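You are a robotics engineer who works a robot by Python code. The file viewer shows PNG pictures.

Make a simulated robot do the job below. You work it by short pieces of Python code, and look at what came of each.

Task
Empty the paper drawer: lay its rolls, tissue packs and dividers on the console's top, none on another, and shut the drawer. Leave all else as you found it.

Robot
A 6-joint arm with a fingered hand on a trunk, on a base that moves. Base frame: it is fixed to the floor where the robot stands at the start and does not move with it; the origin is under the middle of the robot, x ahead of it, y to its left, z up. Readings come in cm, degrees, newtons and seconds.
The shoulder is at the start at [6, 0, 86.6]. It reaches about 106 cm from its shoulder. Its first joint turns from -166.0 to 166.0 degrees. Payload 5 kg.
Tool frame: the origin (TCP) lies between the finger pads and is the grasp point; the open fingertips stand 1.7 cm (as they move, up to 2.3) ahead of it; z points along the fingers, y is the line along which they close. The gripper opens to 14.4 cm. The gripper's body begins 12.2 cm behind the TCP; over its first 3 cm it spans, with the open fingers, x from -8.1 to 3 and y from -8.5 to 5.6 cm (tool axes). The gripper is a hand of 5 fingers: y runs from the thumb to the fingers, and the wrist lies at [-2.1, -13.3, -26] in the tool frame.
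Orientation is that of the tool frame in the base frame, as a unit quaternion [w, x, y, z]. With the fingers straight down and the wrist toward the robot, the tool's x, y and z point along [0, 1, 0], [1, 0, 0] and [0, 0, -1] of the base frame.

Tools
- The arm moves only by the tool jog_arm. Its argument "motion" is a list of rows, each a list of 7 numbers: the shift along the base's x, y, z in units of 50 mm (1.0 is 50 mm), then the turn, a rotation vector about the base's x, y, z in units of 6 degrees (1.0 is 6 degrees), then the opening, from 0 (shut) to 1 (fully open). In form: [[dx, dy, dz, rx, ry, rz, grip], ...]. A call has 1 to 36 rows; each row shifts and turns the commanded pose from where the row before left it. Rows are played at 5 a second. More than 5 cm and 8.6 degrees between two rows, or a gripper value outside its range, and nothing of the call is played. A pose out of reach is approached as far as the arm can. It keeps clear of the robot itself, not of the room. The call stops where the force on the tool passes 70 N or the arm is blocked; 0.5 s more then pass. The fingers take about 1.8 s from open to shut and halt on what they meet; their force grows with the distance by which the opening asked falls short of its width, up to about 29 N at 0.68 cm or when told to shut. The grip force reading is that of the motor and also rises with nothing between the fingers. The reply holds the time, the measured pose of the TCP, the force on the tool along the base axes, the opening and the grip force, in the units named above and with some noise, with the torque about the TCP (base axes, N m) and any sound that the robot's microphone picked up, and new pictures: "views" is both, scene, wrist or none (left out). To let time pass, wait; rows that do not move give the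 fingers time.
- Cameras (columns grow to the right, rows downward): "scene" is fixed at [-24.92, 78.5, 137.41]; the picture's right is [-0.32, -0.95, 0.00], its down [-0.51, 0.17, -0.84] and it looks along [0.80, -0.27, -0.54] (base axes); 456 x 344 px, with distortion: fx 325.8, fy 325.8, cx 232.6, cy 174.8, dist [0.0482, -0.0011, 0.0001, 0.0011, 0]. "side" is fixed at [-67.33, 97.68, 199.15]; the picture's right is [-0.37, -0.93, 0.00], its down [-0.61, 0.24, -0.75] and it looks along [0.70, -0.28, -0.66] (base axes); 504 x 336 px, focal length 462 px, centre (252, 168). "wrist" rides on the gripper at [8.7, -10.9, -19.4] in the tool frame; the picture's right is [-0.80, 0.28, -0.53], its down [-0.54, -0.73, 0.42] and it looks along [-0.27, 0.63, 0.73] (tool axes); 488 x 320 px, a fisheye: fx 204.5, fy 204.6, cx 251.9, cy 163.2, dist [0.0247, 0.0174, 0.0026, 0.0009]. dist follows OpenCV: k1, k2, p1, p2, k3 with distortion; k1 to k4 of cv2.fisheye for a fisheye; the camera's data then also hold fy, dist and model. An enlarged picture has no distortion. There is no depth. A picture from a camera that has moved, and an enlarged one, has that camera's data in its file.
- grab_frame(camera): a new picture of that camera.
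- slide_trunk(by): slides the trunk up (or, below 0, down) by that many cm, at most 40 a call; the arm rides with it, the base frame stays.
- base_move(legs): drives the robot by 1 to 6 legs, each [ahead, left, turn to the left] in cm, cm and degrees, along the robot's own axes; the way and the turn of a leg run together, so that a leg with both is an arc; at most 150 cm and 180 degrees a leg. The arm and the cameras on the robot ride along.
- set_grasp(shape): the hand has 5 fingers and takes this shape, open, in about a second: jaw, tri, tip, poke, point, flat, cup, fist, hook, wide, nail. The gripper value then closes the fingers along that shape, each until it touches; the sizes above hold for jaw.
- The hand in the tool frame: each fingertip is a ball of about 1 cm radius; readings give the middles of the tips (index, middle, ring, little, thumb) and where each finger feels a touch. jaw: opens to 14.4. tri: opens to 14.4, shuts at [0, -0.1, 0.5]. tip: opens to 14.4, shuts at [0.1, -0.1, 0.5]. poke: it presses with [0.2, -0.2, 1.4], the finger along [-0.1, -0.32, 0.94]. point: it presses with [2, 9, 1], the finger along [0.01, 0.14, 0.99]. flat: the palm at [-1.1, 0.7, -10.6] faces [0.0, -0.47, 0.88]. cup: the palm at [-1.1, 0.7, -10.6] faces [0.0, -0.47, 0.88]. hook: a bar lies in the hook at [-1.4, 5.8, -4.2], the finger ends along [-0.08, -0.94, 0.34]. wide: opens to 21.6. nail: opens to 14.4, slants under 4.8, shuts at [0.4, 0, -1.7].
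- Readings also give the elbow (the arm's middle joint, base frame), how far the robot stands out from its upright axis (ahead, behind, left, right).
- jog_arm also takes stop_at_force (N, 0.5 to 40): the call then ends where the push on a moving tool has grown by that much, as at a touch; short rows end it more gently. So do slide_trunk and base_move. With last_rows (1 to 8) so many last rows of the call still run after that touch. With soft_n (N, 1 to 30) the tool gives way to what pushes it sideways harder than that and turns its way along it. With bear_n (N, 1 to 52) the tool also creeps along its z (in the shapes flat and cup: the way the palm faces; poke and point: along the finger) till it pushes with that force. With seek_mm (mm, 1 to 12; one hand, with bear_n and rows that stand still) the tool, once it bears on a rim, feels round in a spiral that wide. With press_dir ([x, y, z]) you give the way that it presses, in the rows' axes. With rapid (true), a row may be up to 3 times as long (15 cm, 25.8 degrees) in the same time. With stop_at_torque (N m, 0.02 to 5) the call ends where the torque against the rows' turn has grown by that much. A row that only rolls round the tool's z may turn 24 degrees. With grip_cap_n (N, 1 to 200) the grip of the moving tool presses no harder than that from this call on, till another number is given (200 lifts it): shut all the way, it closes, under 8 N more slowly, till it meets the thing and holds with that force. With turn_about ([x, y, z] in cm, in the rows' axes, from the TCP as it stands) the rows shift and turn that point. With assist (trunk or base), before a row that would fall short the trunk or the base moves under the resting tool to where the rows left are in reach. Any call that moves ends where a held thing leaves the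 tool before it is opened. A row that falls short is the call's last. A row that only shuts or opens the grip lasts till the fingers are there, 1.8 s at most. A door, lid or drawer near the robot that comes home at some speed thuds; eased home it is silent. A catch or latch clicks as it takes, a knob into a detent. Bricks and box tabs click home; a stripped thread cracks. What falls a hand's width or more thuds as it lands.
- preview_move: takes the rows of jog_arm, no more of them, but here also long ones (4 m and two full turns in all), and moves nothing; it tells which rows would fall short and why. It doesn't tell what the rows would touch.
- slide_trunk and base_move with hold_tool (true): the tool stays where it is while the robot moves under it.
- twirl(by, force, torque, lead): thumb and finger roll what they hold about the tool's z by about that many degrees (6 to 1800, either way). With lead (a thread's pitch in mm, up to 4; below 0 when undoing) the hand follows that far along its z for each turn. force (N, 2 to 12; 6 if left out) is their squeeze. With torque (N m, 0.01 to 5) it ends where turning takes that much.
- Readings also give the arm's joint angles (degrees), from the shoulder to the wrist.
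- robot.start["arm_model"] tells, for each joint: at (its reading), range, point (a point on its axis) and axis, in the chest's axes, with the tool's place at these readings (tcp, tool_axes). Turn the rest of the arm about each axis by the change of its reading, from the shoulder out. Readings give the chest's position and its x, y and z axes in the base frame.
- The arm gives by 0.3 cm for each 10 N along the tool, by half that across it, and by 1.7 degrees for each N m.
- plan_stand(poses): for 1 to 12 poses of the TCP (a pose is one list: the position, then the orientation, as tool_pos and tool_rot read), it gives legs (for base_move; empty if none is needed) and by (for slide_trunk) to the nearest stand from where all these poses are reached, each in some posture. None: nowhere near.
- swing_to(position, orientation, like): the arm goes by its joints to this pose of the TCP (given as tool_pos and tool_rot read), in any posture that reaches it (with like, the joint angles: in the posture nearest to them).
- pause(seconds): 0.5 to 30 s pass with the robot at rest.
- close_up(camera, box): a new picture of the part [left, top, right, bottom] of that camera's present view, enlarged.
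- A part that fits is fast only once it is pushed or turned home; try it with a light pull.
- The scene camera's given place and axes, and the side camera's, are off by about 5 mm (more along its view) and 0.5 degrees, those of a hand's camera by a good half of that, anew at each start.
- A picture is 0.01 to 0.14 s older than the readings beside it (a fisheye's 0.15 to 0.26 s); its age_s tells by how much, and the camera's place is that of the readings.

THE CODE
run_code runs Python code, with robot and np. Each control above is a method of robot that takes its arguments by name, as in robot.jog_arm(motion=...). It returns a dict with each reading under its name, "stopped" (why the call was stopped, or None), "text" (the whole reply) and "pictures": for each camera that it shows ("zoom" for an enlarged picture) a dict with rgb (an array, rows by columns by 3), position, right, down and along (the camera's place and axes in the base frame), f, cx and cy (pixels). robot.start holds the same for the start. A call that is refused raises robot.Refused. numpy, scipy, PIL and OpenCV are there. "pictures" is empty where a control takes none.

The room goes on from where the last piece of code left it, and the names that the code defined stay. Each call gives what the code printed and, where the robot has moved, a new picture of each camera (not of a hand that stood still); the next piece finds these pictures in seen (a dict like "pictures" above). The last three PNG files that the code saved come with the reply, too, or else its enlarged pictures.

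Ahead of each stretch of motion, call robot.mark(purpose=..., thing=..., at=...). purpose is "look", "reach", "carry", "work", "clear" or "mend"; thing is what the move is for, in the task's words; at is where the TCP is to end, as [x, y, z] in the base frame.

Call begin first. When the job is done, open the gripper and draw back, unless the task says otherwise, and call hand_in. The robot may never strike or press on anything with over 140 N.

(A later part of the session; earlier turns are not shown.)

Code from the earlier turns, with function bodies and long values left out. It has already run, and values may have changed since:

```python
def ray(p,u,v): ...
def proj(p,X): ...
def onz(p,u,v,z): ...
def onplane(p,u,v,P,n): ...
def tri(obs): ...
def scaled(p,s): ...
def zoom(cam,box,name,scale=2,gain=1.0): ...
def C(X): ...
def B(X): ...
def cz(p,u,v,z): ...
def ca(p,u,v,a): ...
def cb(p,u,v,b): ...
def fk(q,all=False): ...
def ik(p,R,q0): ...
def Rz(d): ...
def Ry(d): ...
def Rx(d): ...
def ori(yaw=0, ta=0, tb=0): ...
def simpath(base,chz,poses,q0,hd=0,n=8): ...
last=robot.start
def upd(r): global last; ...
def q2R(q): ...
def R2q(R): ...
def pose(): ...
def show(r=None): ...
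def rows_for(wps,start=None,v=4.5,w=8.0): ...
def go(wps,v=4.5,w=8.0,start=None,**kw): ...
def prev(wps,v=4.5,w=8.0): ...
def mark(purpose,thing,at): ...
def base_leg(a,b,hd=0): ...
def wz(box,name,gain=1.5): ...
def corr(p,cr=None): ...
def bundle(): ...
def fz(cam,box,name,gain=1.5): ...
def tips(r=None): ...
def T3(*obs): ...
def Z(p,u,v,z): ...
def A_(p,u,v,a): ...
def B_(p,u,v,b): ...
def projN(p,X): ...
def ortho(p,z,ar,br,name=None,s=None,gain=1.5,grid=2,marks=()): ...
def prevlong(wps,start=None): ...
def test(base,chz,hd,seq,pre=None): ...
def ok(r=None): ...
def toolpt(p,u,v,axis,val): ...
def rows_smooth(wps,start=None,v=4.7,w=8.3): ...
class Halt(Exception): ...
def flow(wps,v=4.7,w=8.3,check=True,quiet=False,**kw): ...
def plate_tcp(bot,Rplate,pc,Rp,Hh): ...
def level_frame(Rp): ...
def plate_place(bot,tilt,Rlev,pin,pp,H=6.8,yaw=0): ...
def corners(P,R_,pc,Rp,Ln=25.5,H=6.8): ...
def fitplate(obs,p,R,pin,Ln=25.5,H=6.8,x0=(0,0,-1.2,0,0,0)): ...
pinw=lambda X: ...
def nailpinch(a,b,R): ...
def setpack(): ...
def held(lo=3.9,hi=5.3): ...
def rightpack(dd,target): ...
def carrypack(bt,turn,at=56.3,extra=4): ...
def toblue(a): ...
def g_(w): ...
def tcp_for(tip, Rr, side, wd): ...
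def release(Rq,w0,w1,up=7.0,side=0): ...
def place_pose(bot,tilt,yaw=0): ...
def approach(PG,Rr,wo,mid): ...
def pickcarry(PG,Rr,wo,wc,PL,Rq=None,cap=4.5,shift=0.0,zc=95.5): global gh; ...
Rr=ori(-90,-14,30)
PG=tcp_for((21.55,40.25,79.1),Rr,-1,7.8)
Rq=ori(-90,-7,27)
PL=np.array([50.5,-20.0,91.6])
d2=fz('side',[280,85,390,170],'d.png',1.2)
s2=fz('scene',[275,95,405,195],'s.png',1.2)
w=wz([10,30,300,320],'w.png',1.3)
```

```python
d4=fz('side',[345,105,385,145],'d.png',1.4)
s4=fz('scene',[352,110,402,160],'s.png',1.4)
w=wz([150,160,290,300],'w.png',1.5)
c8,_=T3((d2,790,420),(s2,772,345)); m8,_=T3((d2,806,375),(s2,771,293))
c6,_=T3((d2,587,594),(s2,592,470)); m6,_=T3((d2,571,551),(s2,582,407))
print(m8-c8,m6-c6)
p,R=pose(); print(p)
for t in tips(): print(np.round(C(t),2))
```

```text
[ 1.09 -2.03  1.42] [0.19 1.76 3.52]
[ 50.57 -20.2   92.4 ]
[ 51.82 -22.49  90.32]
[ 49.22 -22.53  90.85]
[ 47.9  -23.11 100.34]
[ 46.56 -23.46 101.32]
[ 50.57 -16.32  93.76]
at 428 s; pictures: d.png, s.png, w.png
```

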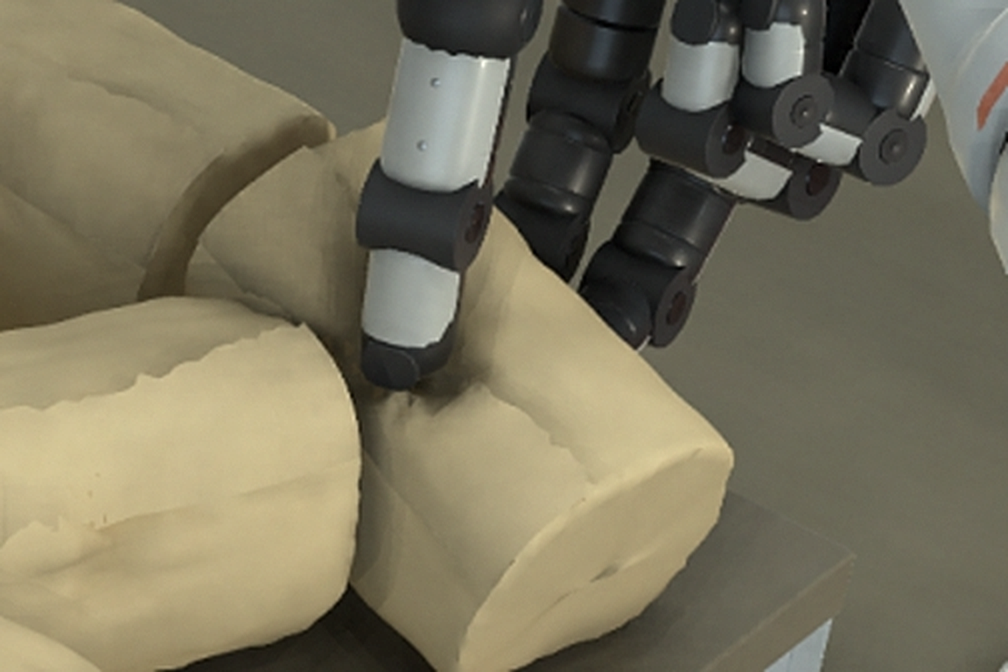

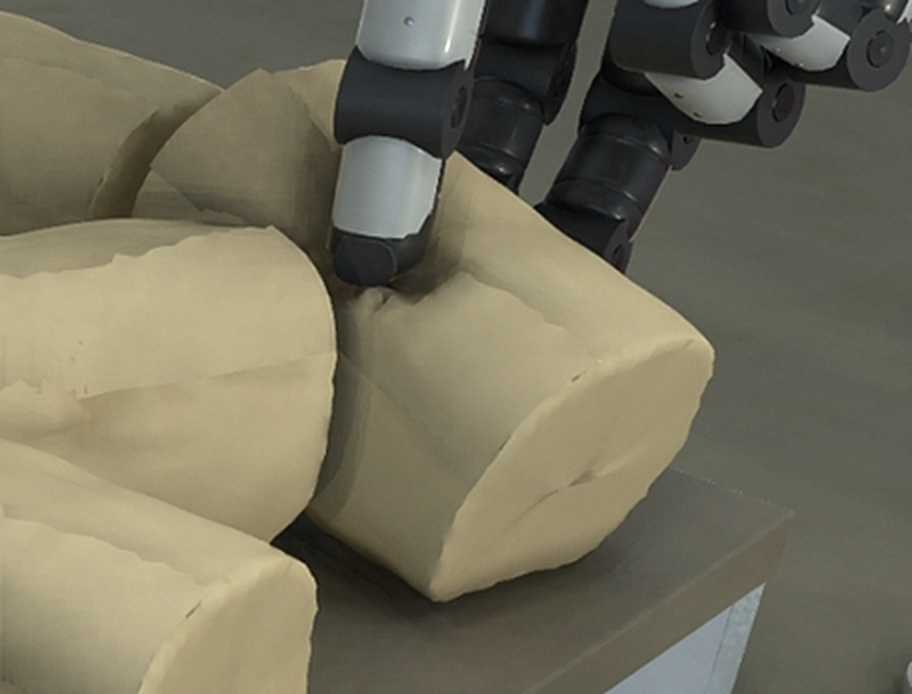

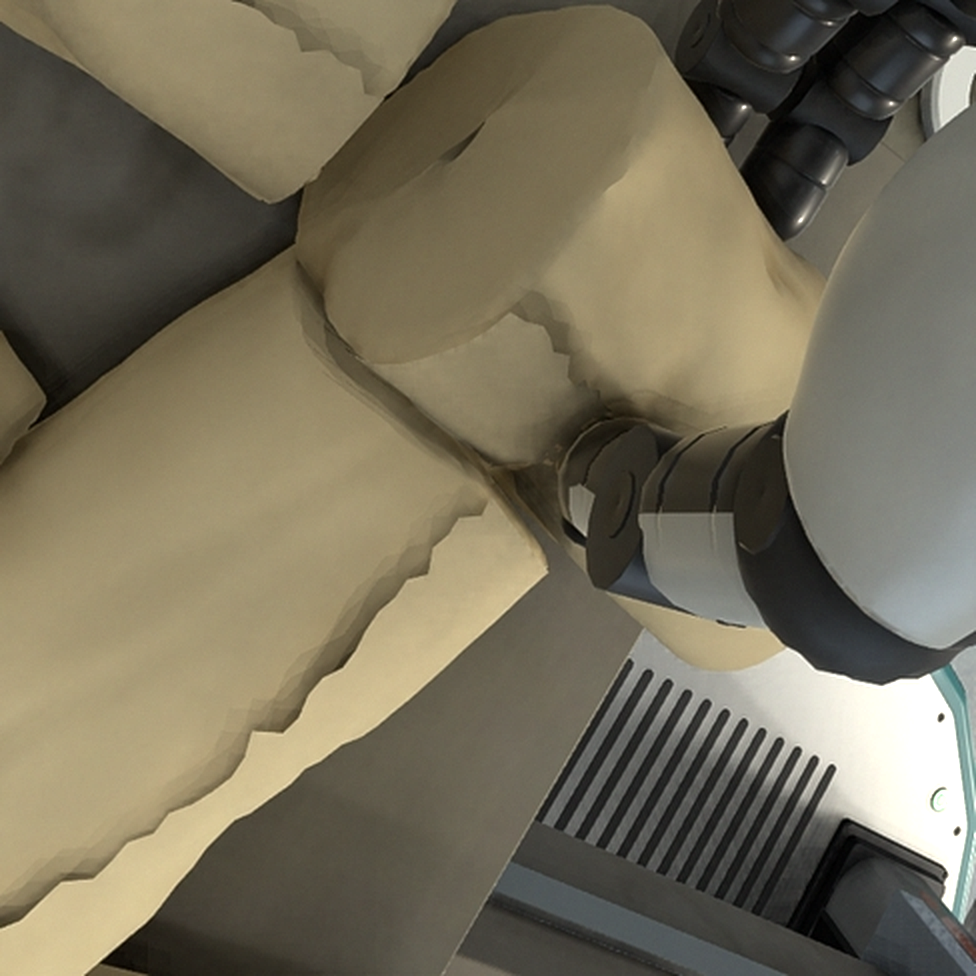

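```python
c8,e=T3((d4,608,572),(s4,582,480)); print('front c',c8,e)
m8,e=T3((d4,588,492),(s4,577,377)); print('front seam',m8,e)
f8,e=T3((d4,307,147),(s4,262,71),(w,510,312)); print('far seam',f8,e)
k8,e=T3((d4,200,240),(s4,150,170),(w,340,335)); print('far left',k8,e)
for z in np.arange(90,95,0.5):
    X=Z(w,462,145,z); print(z,X.round(2),np.linalg.norm(X-c8).round(2),np.linalg.norm(X-f8).round(2))
print('7 right seam',T3((d4,300,325),(s4,272,227),(w,487,503)))
print('2 front right',T3((d4,333,130),(s4,220,88)))
```

```text
front c [ 45.21 -18.05  88.71] [0.03, 0.03]
front seam [ 45.34 -16.51  91.8 ] [0.04, 0.04]
far seam [ 54.89 -17.81  95.98] [0.07, 0.04, 0.04]
far left [ 56.2  -15.95  93.59] [0.09, 0.05, 0.06]
90.0 [ 55.52 -19.61  90.  ] 10.51 6.28
90.5 [ 55.65 -19.6   90.5 ] 10.7 5.81
91.0 [ 55.77 -19.58  91.  ] 10.91 5.36
91.5 [ 55.9  -19.56  91.5 ] 11.15 4.91
92.0 [ 56.03 -19.55  92.  ] 11.4 4.49
92.5 [ 56.15 -19.53  92.5 ] 11.67 4.08
93.0 [ 56.28 -19.51  93.  ] 11.96 3.7
93.5 [ 56.4 -19.5  93.5] 12.26 3.36
94.0 [ 56.53 -19.48  94.  ] 12.57 3.07
94.5 [ 56.65 -19.46  94.5 ] 12.9 2.84
7 right seam (array([ 52.43, -14.8 ,  93.68]), [0.03, 0.04, 0.02])
2 front right (array([ 57.63, -22.66,  93.1 ]), [0.53, 0.53])
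at 428 s; pictures: none, as the robot has not moved
```

```python
p,R=pose()
mark('mend','roll',(48.0,-21.8,93.2))
r=upd(robot.slide_trunk(by=12,hold_tool=True)); show()
gh=g_(3.7)
Rq=ori(-90,-13,28)
p,R=pose()
W=[(p,R,gh),(p+np.array([-0.5,-0.4,0.5]),ori(-90,-8,27),gh,0.4),((48.0,-21.8,93.3),Rq,gh,0.7)]
prev(W)
print(prevlong([((50.2,-21.8,91.1),Rq,gh)]))
r=go(W,grip_cap_n=5)
d4=fz('side',[340,100,395,150],'d.png',1.4)
s4=fz('scene',[345,105,410,165],'s.png',1.4)
w=wz([130,140,330,320],'w.png',1.5)
```

```text
t 430.8 stopped None | tcp [ 50.71 -20.23  92.52] y [-0.   -0.89 -0.45] z [-0.12  0.45 -0.88] | F [-0.66 -1.02  0.9 ] T [ 0.06 -0.03 -0.04] | w 4.35 gf 1.4
   q [33.6, 57.5, 0.0, 42.6, -40.4, 94.6, 26.4] chest [-15.08  20.28 109.44]
8 every row is in reach
fingertips at the last pose, as now bent (base frame): [[54.5, -2.6, 91.1], [52.2, -3.7, 91.7], [52.2, -4.5, 101.4], [51.3, -5.4, 102.5], [50.9, 2.5, 94.8]]
(1, 'every row is in reach')
t 434.1 stopped None | tcp [ 48.04 -21.61  93.15] y [ 0.   -0.88 -0.47] z [-0.23  0.45 -0.86] | F [ 0.43 -0.51 -0.8 ] T [-0.06 -0.04  0.03] | w 3.76 gf 1.9
   q [34.7, 61.0, 0.0, 35.5, -46.9, 104.5, 16.4] chest [-15.06  20.28 109.43]
   > joints allow a turn about the tool's z of: [10.0, -90.0]
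at 434 s; pictures: scene, wrist, side, d.png, s.png, w.png
```

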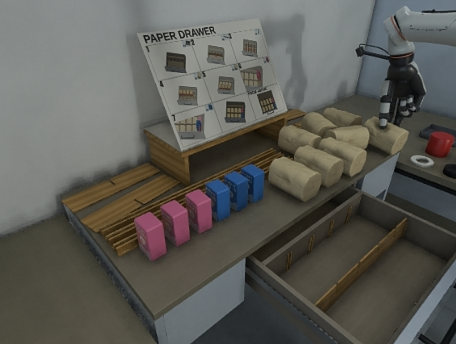

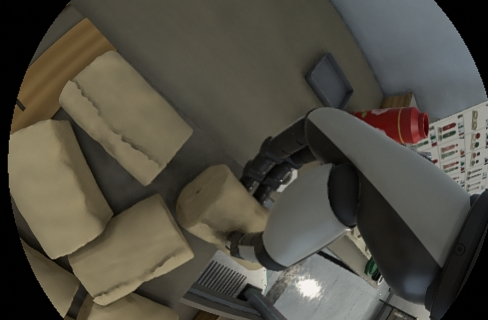

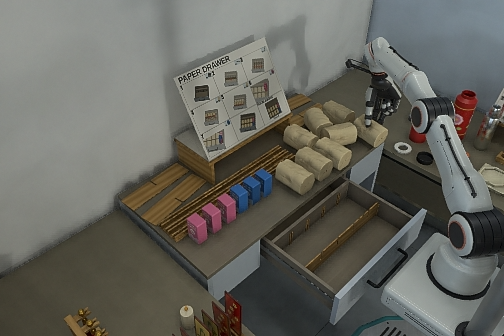

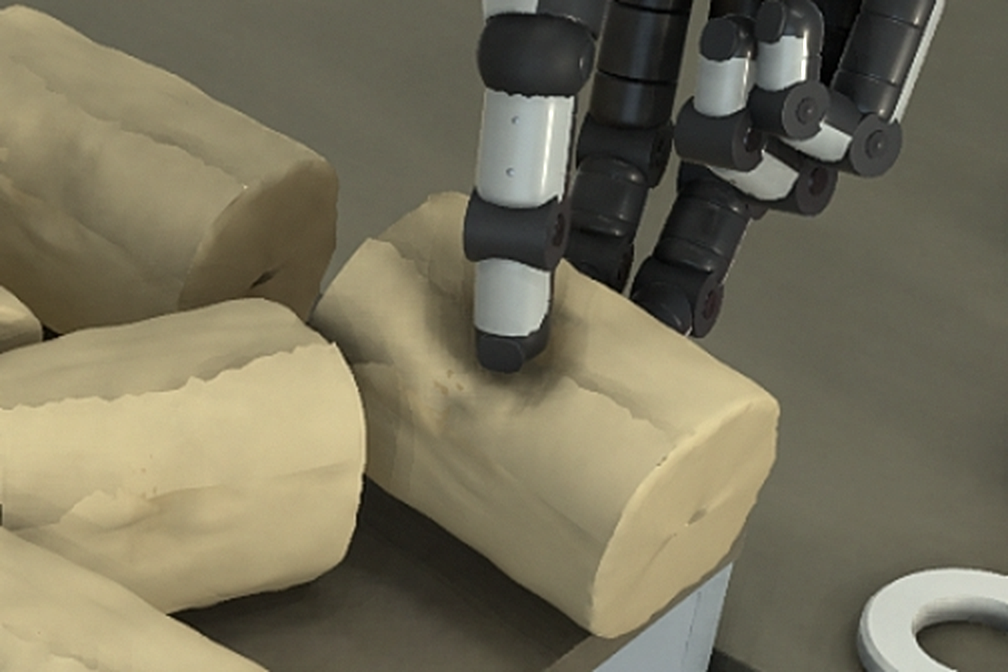

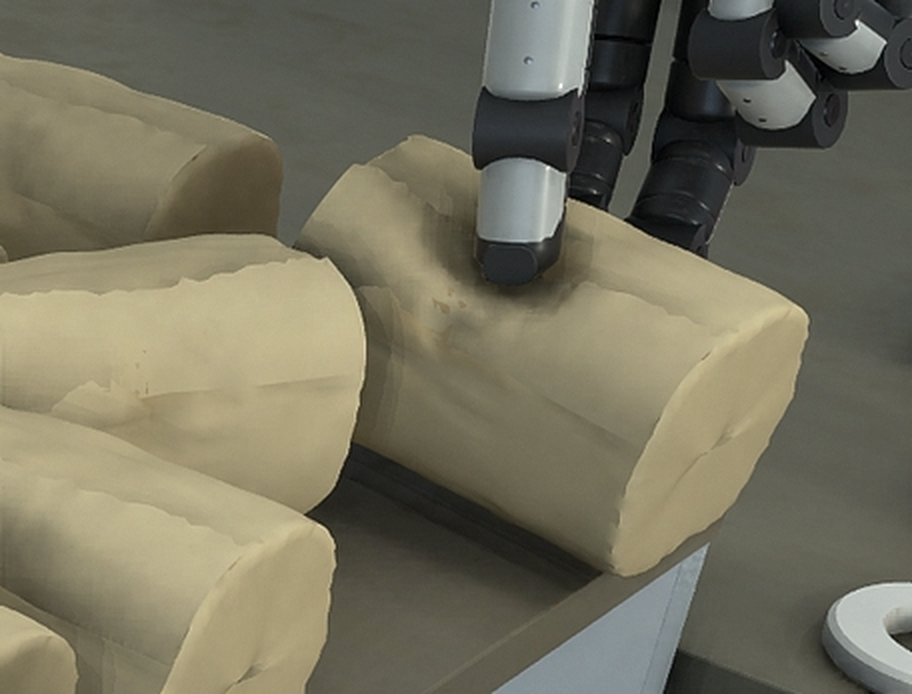

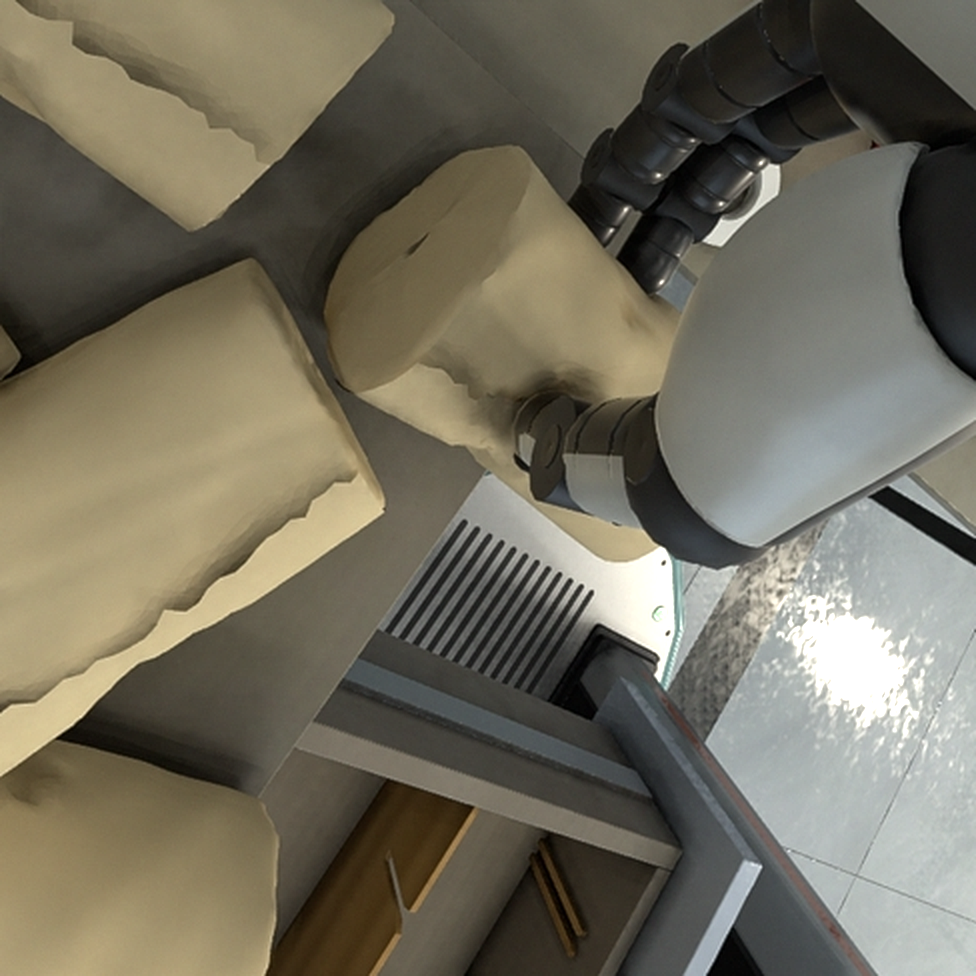

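```python
c8,e=T3((d4,697,516),(s4,724,443)); print('front c',c8,e)
m8,e=T3((d4,662,461),(s4,707,355)); print('front seam',m8,e)
f8,e=T3((d4,368,240),(s4,356,165),(w,423,365)); print('far seam',f8,e)
for z in np.arange(89,92,0.5):
    X=Z(w,417,245,z); print(z,X.round(2),np.linalg.norm(X-c8).round(2),np.linalg.norm(X-f8).round(2))
print('7 right seam',T3((d4,333,343),(s4,328,258),(w,356,476)))
print('7 far right',Z(w,252,257,90.5),'near right',Z(w,385,508,90.5))
print('2 front',T3((d4,245,186),(s4,205,148),(w,262,162)))
```

```text
front c [ 41.7  -19.82  89.95] [0.03, 0.03]
front seam [ 41.74 -16.88  93.51] [0.01, 0.01]
far seam [ 52.57 -17.7   95.28] [0.07, 0.08, 0.15]
89.0 [ 52.28 -19.83  89.  ] 10.62 6.63
89.5 [ 52.45 -19.84  89.5 ] 10.76 6.16
90.0 [ 52.62 -19.85  90.  ] 10.92 5.7
90.5 [ 52.8  -19.85  90.5 ] 11.11 5.24
91.0 [ 52.97 -19.86  91.  ] 11.32 4.81
91.5 [ 53.14 -19.87  91.5 ] 11.54 4.39
7 right seam (array([ 51.37, -14.52,  93.81]), [0.04, 0.04, 0.01])
7 far right [ 56.26 -17.03  90.5 ] near right [ 48.35 -13.09  90.5 ]
2 front (array([ 58.04, -19.37,  93.64]), [0.06, 0.05, 0.06])
at 434 s; pictures: none, as the robot has not moved
```

```python
p,R=pose()
gh=g_(3.3)
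Rq=ori(-90,-12,29)
W=[(p+np.array([0.5,-0.3,0.6]),Rq,gh,0.5),(p+np.array([2.3,-1.0,0.5]),Rq,gh,0.7),(p+np.array([2.45,-1.0,-0.2]),Rq,gh,0.5)]
prev(W+[(p+np.array([2.45,-1.0,-1.3]),Rq,gh)])
mark('mend','roll',p+np.array([2.45,-1.0,-1.3]))
r=go(W)
r=go([(p+np.array([2.45,-1.0,-1.3]),Rq,gh,0.4)],stop_at_force=4.5)
d4=fz('side',[340,100,395,150],'d.png',1.4)
s4=fz('scene',[345,105,410,165],'s.png',1.4)
w=wz([130,140,330,320],'w.png',1.5)
```

```text
8 would fall short: row 5 (row 5: the arm is stretched; short by 0.6 cm and 0.0 degrees; the last pose is in reach with the trunk moved by 5.0 cm; with assist the robot looks for a place from which the rows are in reach)
fingertips at the last pose, as now bent (base frame): [[56.9, -2.2, 90.1], [54.8, -3.3, 90.5], [55.0, -4.8, 100.3], [53.8, -5.8, 101.4], [53.7, 2.3, 93.4]]
t 435.4 stopped None | tcp [ 49.6  -22.18  93.67] y [-0.   -0.88 -0.48] z [-0.21  0.47 -0.86] | F [ 0.22  0.01 -1.3 ] T [-0.04  0.01  0.  ] | w 3.37 gf 4.7
   q [34.9, 71.5, 0.0, 15.5, -52.4, 117.6, 8.0] chest [-15.06  20.27 109.43]
   > out of reach, approached as far as the arm can: row 5 (row 5: the arm is stretched; short by 0.8 cm and 0.0 degrees)
   > joints allow a turn about the tool's z of: [0.0, -80.0]
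t 436.5 stopped None | tcp [ 49.77 -22.22  93.36] y [-0.01 -0.88 -0.48] z [-0.2   0.47 -0.86] | F [-0.18  0.08 -1.  ] T [-0.03 -0.02 -0.01] | w 3.37 gf 4.0
   q [35.1, 75.3, 0.0, 9.5, -53.8, 121.0, 6.1] chest [-14.98  20.4  109.68]
   > out of reach, approached as far as the arm can: row 3 (row 3: the arm is stretched; short by 0.4 cm and 0.0 degrees)
   > joints allow a turn about the tool's z of: [0.0, 0.0]
at 437 s; pictures: scene, wrist, side, d.png, s.png, w.png
```

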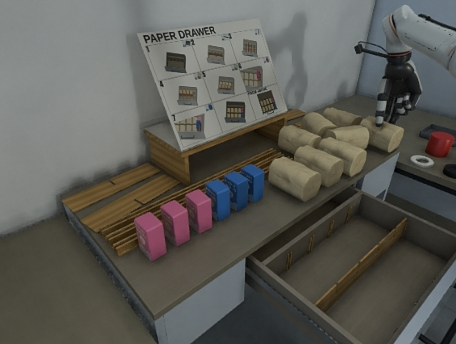

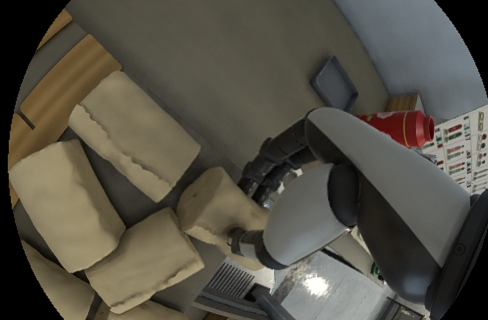

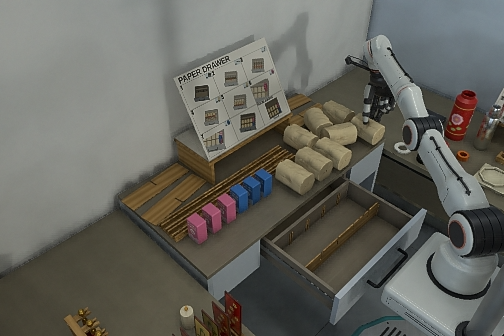

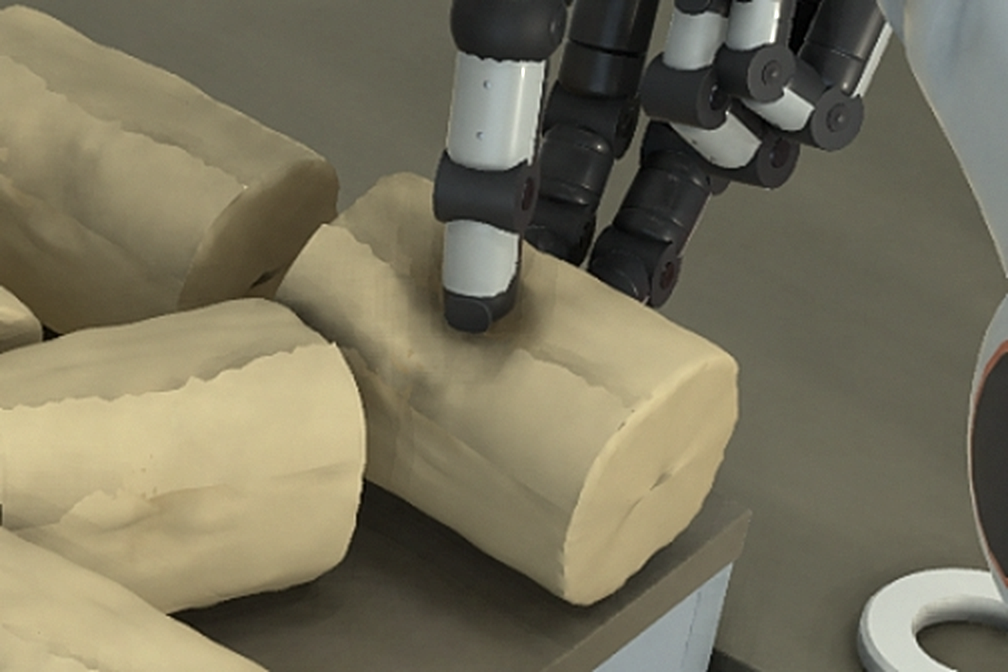

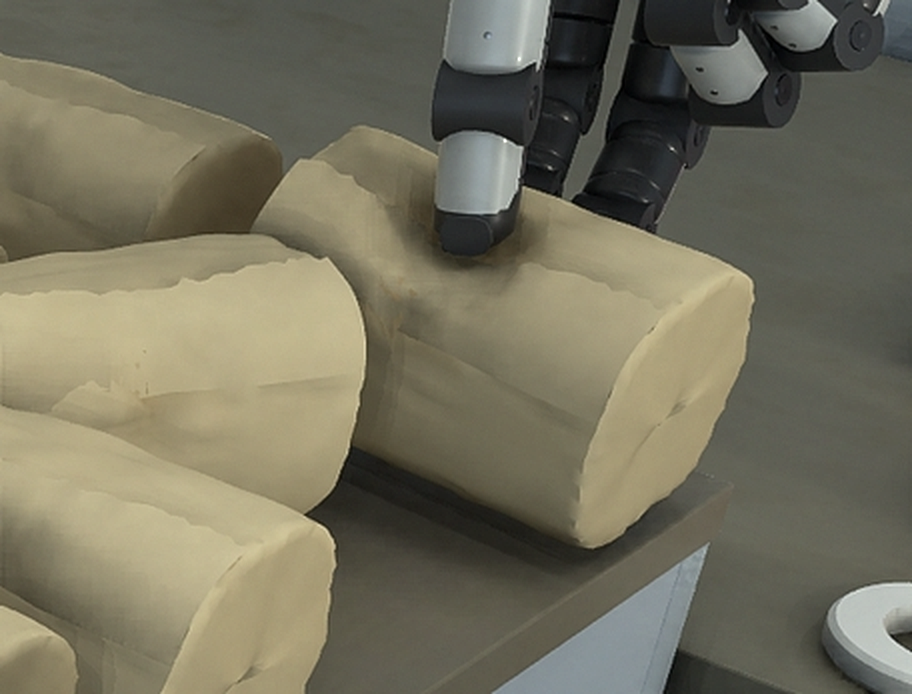

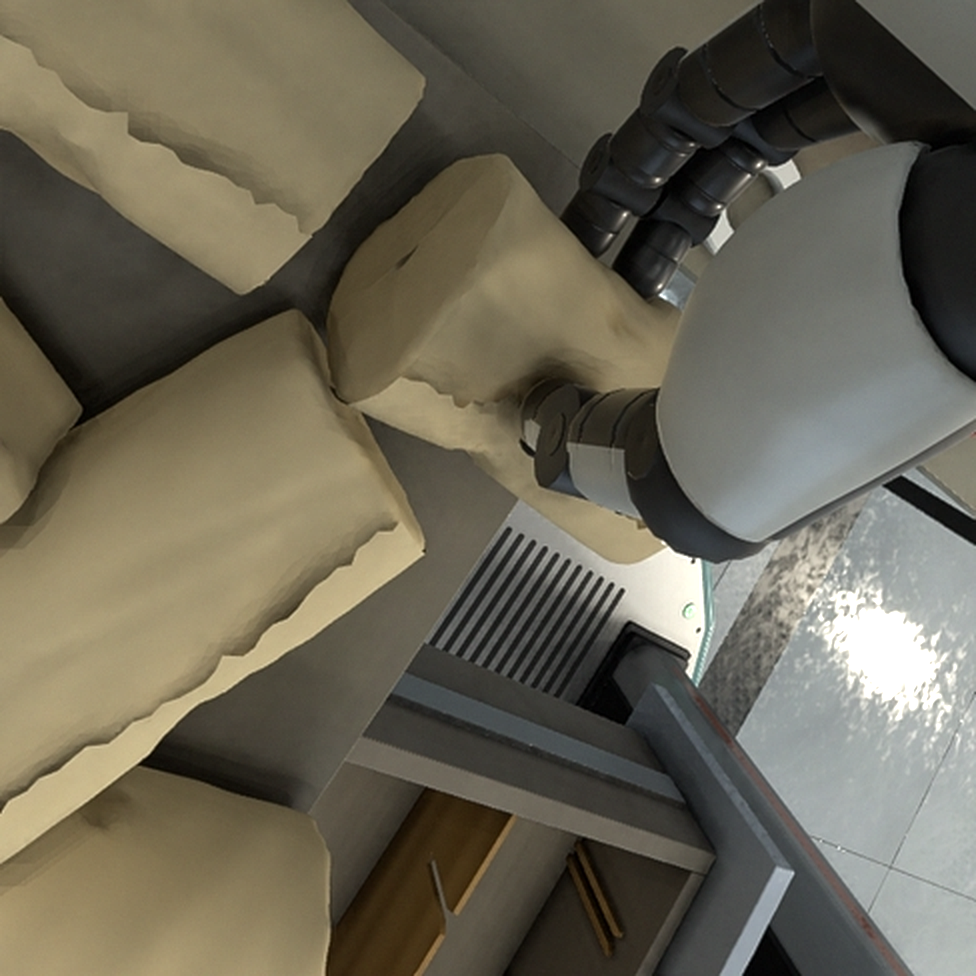

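```python
c8,e=T3((d4,661,480),(s4,677,409)); print('front c',c8,e)
m8,e=T3((d4,625,425),(s4,650,333)); print('front seam',m8,e)
f8,e=T3((d4,325,225),(s4,302,160),(w,402,377)); print('far seam',f8,e)
p,R=pose()
Rq=ori(-90,-8,29)
Pd=np.array([50.2,-22.4,92.2])
prev([(Pd,Rq,gh)])
mark('mend','roll',Pd)
r=go([(p+np.array([0.3,-0.1,-0.2]),ori(-90,-9,29),gh,0.4),(Pd,Rq,gh,0.35)],stop_at_force=4.0)
d4=fz('side',[340,100,395,150],'d.png',1.4)
s4=fz('scene',[345,105,410,165],'s.png',1.4)
w=wz([130,140,330,320],'w.png',1.5)
```

```text
front c [ 43.23 -20.13  90.29] [0.01, 0.01]
front seam [ 43.79 -18.26  92.97] [0.03, 0.03]
far seam [ 54.26 -17.88  94.85] [0.04, 0.06, 0.03]
1 every row is in reach
fingertips at the last pose, as now bent (base frame): [[56.6, -1.9, 90.3], [54.5, -3.0, 90.6], [54.4, -5.2, 100.5], [53.1, -6.0, 101.4], [53.6, 2.1, 93.4]]
t 437.9 stopped None | tcp [ 50.05 -22.45  92.05] y [ 0.01 -0.87 -0.49] z [-0.14  0.48 -0.86] | F [ 0.66 -0.5  -1.1 ] T [ 0.01  0.06 -0.01] | w 3.38 gf 3.1
   q [35.8, 64.3, 0.0, 31.0, -42.3, 102.7, 18.3] chest [-15.09  20.18 109.72]
   > joints allow a turn about the tool's z of: [0.0, -90.0]
at 438 s; pictures: scene, wrist, side, d.png, s.png, w.png
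```

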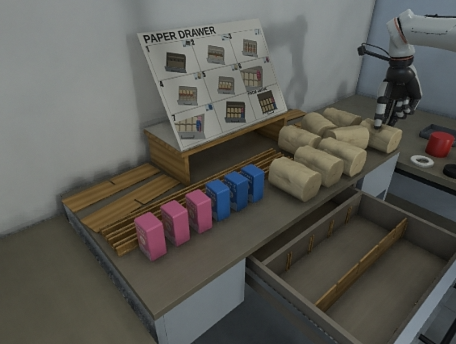

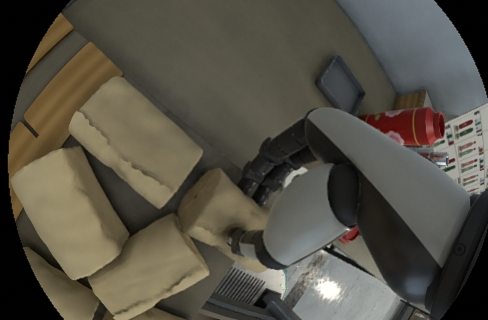

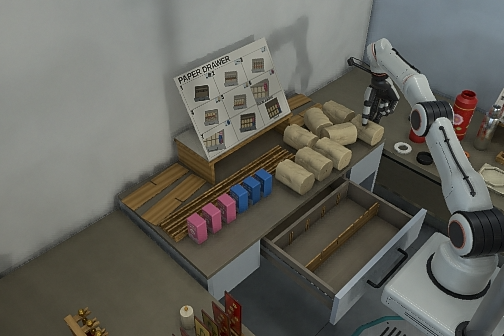

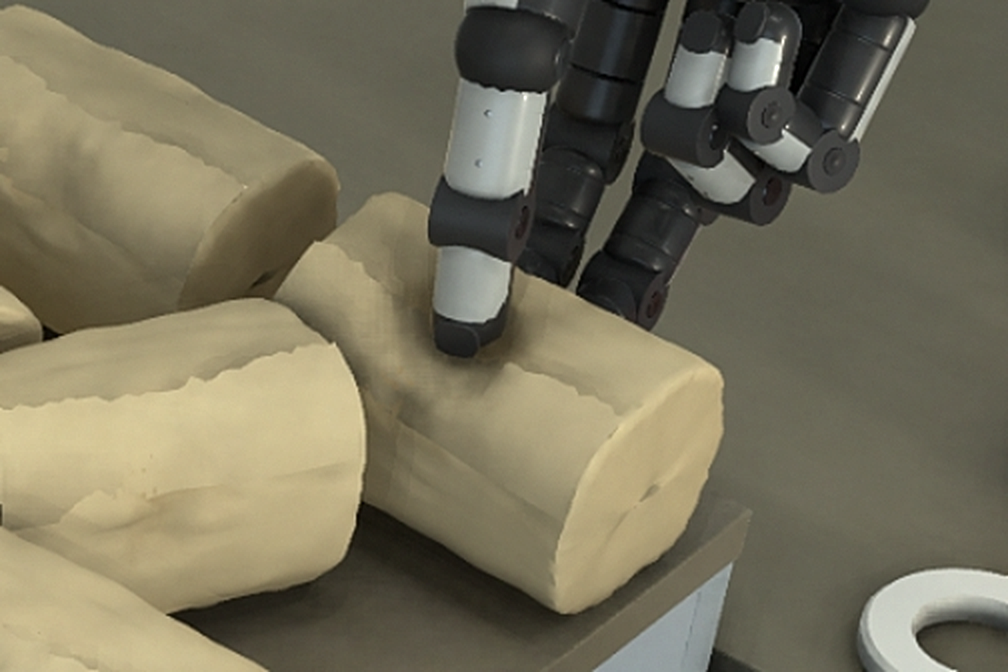

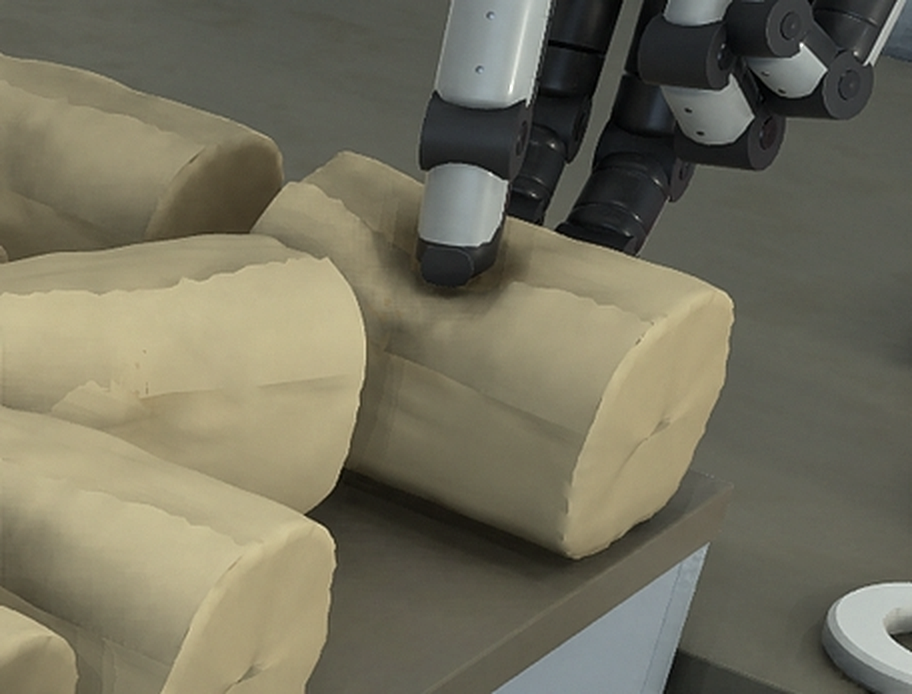

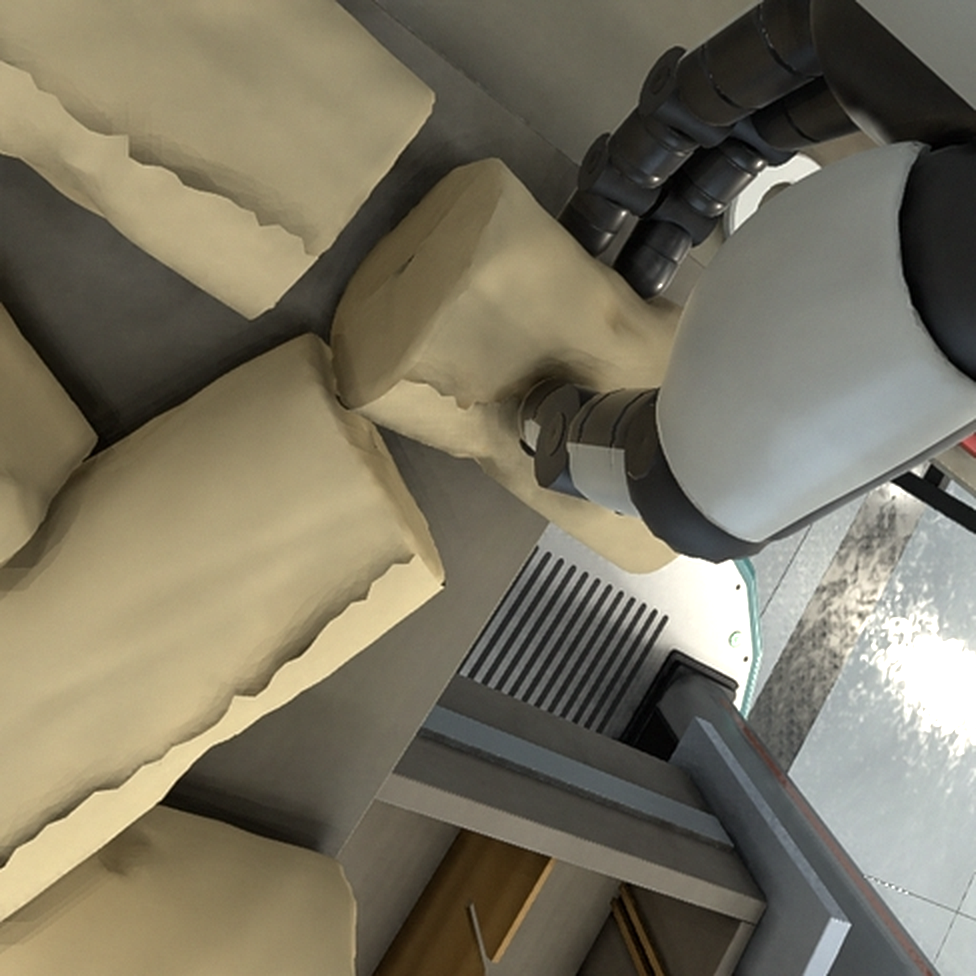

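```python
p,R=pose()
p1=np.array([50.2,-22.4,91.7])
mark('clear','roll',p1)
r=go([(p1,Rq,gh,0.3)]+[(p1,Rq,g_(x)) for x in (4.2,5.0,5.8,6.6,7.4,7.6,7.6)])
d4=fz('side',[340,100,395,150],'d.png',1.4)
s4=fz('scene',[345,105,410,165],'s.png',1.4)
w=wz([130,140,330,320],'w.png',1.5)
```

```text
t 441.2 stopped None | tcp [ 50.22 -22.18  91.77] y [-0.   -0.87 -0.49] z [-0.14  0.48 -0.86] | F [-0.38  0.38 -0.5 ] T [-0.03  0.   -0.01] | w 7.53 gf 0.0
   q [35.6, 65.1, 0.0, 30.1, -42.5, 102.9, 18.9] chest [-15.1   20.19 109.72]
   > mean force: [0.24, -0.18, 1.29]
   > joints allow a turn about the tool's z of: [0.0, -90.0]
at 441 s; pictures: scene, wrist, side, d.png, s.png, w.png
```

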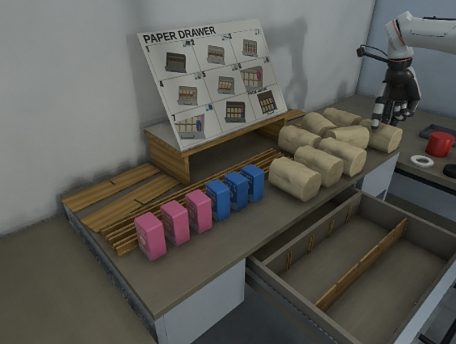

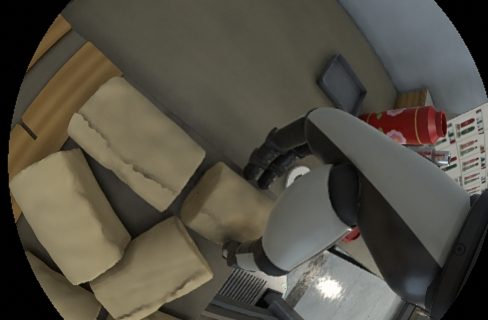

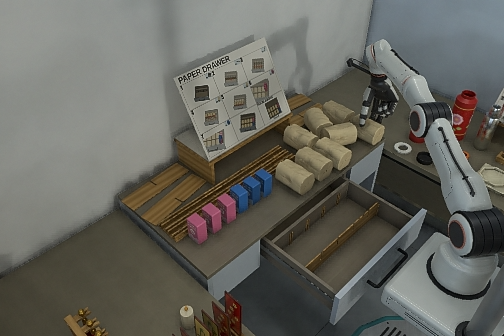

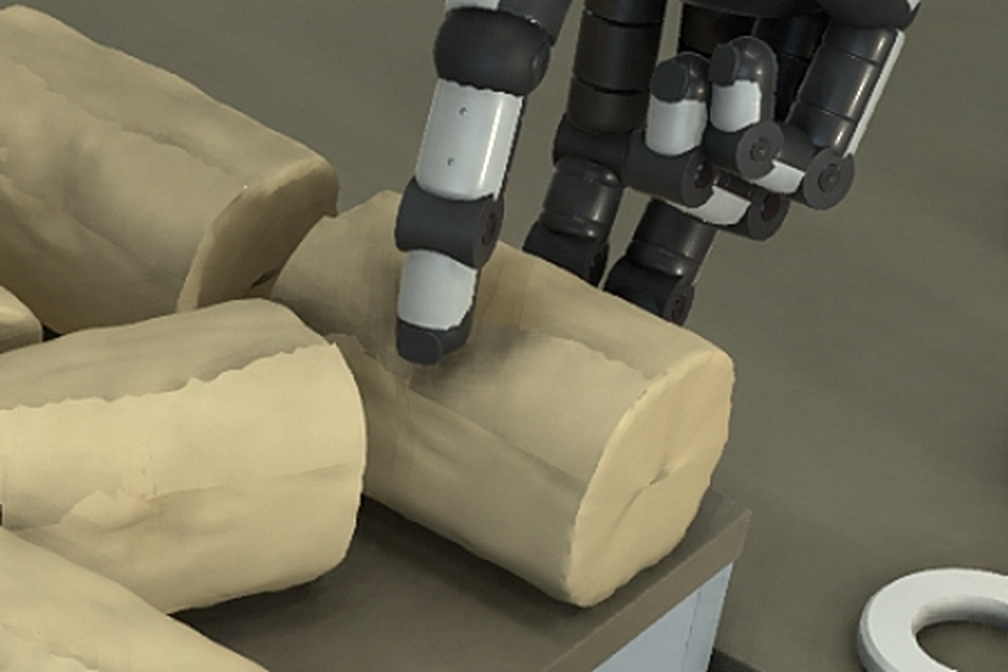

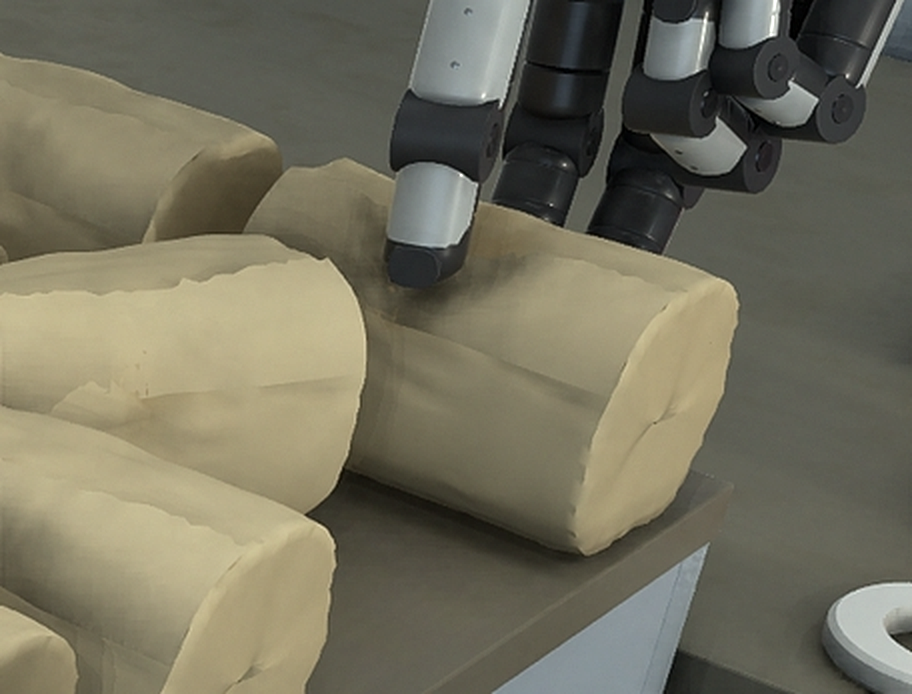

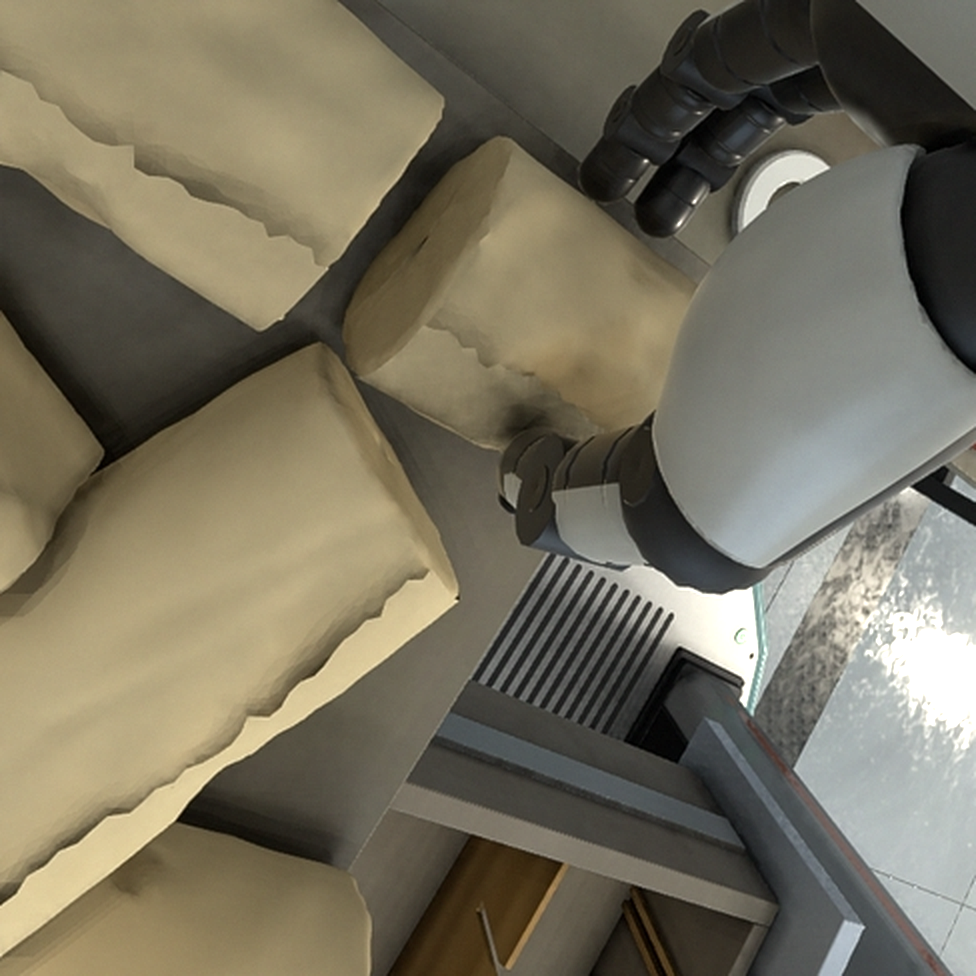

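```python
p,R=pose()
R7=Rz(-24)@ori(0,16,0)
mark('clear','roll',(49,-22,99))
W=[(p+np.array([0,-0.3,0.5]),ori(-90,-7,29),g_(8.6),0.5),(p+np.array([-0.3,-1.2,3.2]),ori(-90,-3,28),g_(8.8),1.4),((49.3,-22.5,99.0),ori(-88,0,22),g_(8.8),2.5)]
r=flow(W)
mark('mend','roll',(54.2,-11,91))
r=flow([((51.5,-16,101),Rz(-55)@ori(0,2,0),g_(8.8)),((53.6,-10.8,98.5),R7,g_(8.8),3)])
w=wz([130,140,330,320],'w.png',1.4)
d2=fz('side',[280,85,390,170],'d.png',1.2)
s2=fz('scene',[275,95,405,195],'s.png',1.2)
```

```text
t 443.4 stopped None | tcp [ 49.38 -22.65  99.  ] y [ 0.03 -0.93 -0.37] z [ 0.    0.37 -0.93] | F [ 0.46 -0.2   0.3 ] T [ 0.01 -0.01 -0.01] | w 8.73 gf 0.0
   q [35.7, 44.9, 0.0, 55.7, -36.2, 82.6, 32.6] chest [-15.12  20.2  109.72]
   > joints allow a turn about the tool's z of: [20.0, -110.0]
would fall short: row 11 (row 11: the arm can't take that pose from this posture; short by 0.4 cm and 2.0 degrees; another posture of the arm reaches the last pose; with assist the robot looks for a place from which the rows are in reach)
fingertips at the last pose, as now bent (base frame): [[58.9, 12.3, 99.5], [58.9, 9.9, 99.4], [50.4, 7.7, 105.7], [49.9, 6.0, 106.6], [48.3, 11.2, 96.6]]
Traceback (most recent call last):
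  File "code138", line 7, in <module>
    r=flow([((51.5,-16,101),Rz(-55)@ori(0,2,0),g_(8.8)),((53.6,-10.8,98.5),R7,g_(8.8),3)])
  File "code39", line 26, in flow
    if not t.startswith('every') and 'assist' not in kw: print(t); raise Halt('preview')
                                                                   ^^^^^^^^^^^^^^^^^^^^^
Halt: preview
at 443 s; pictures: scene, wrist, side
```

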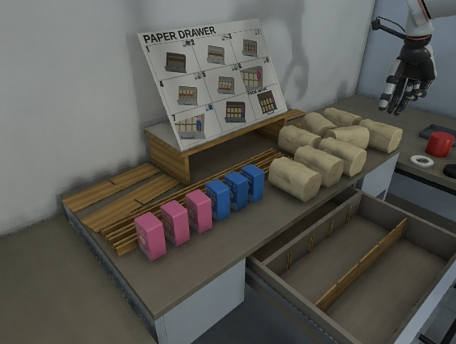

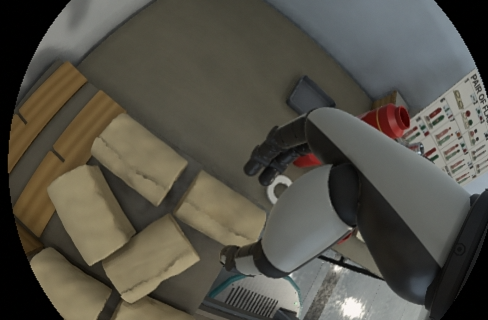

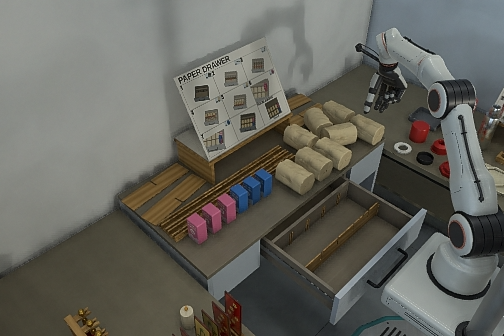

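```python
w=wz([40,100,260,320],'w.png',1.4)
d2=fz('side',[280,85,390,170],'d.png',1.2)
s2=fz('scene',[275,95,405,195],'s.png',1.2)
o=ortho(w,90.0,(40,82),(-30,10),'o.png',grid=2)
p,R=pose(); print(p+R@np.array([8.7,-10.9,-19.4]))
```

```text
[ 57.71 -19.4  121.16]
at 443 s; pictures: d.png, s.png, o.png
```

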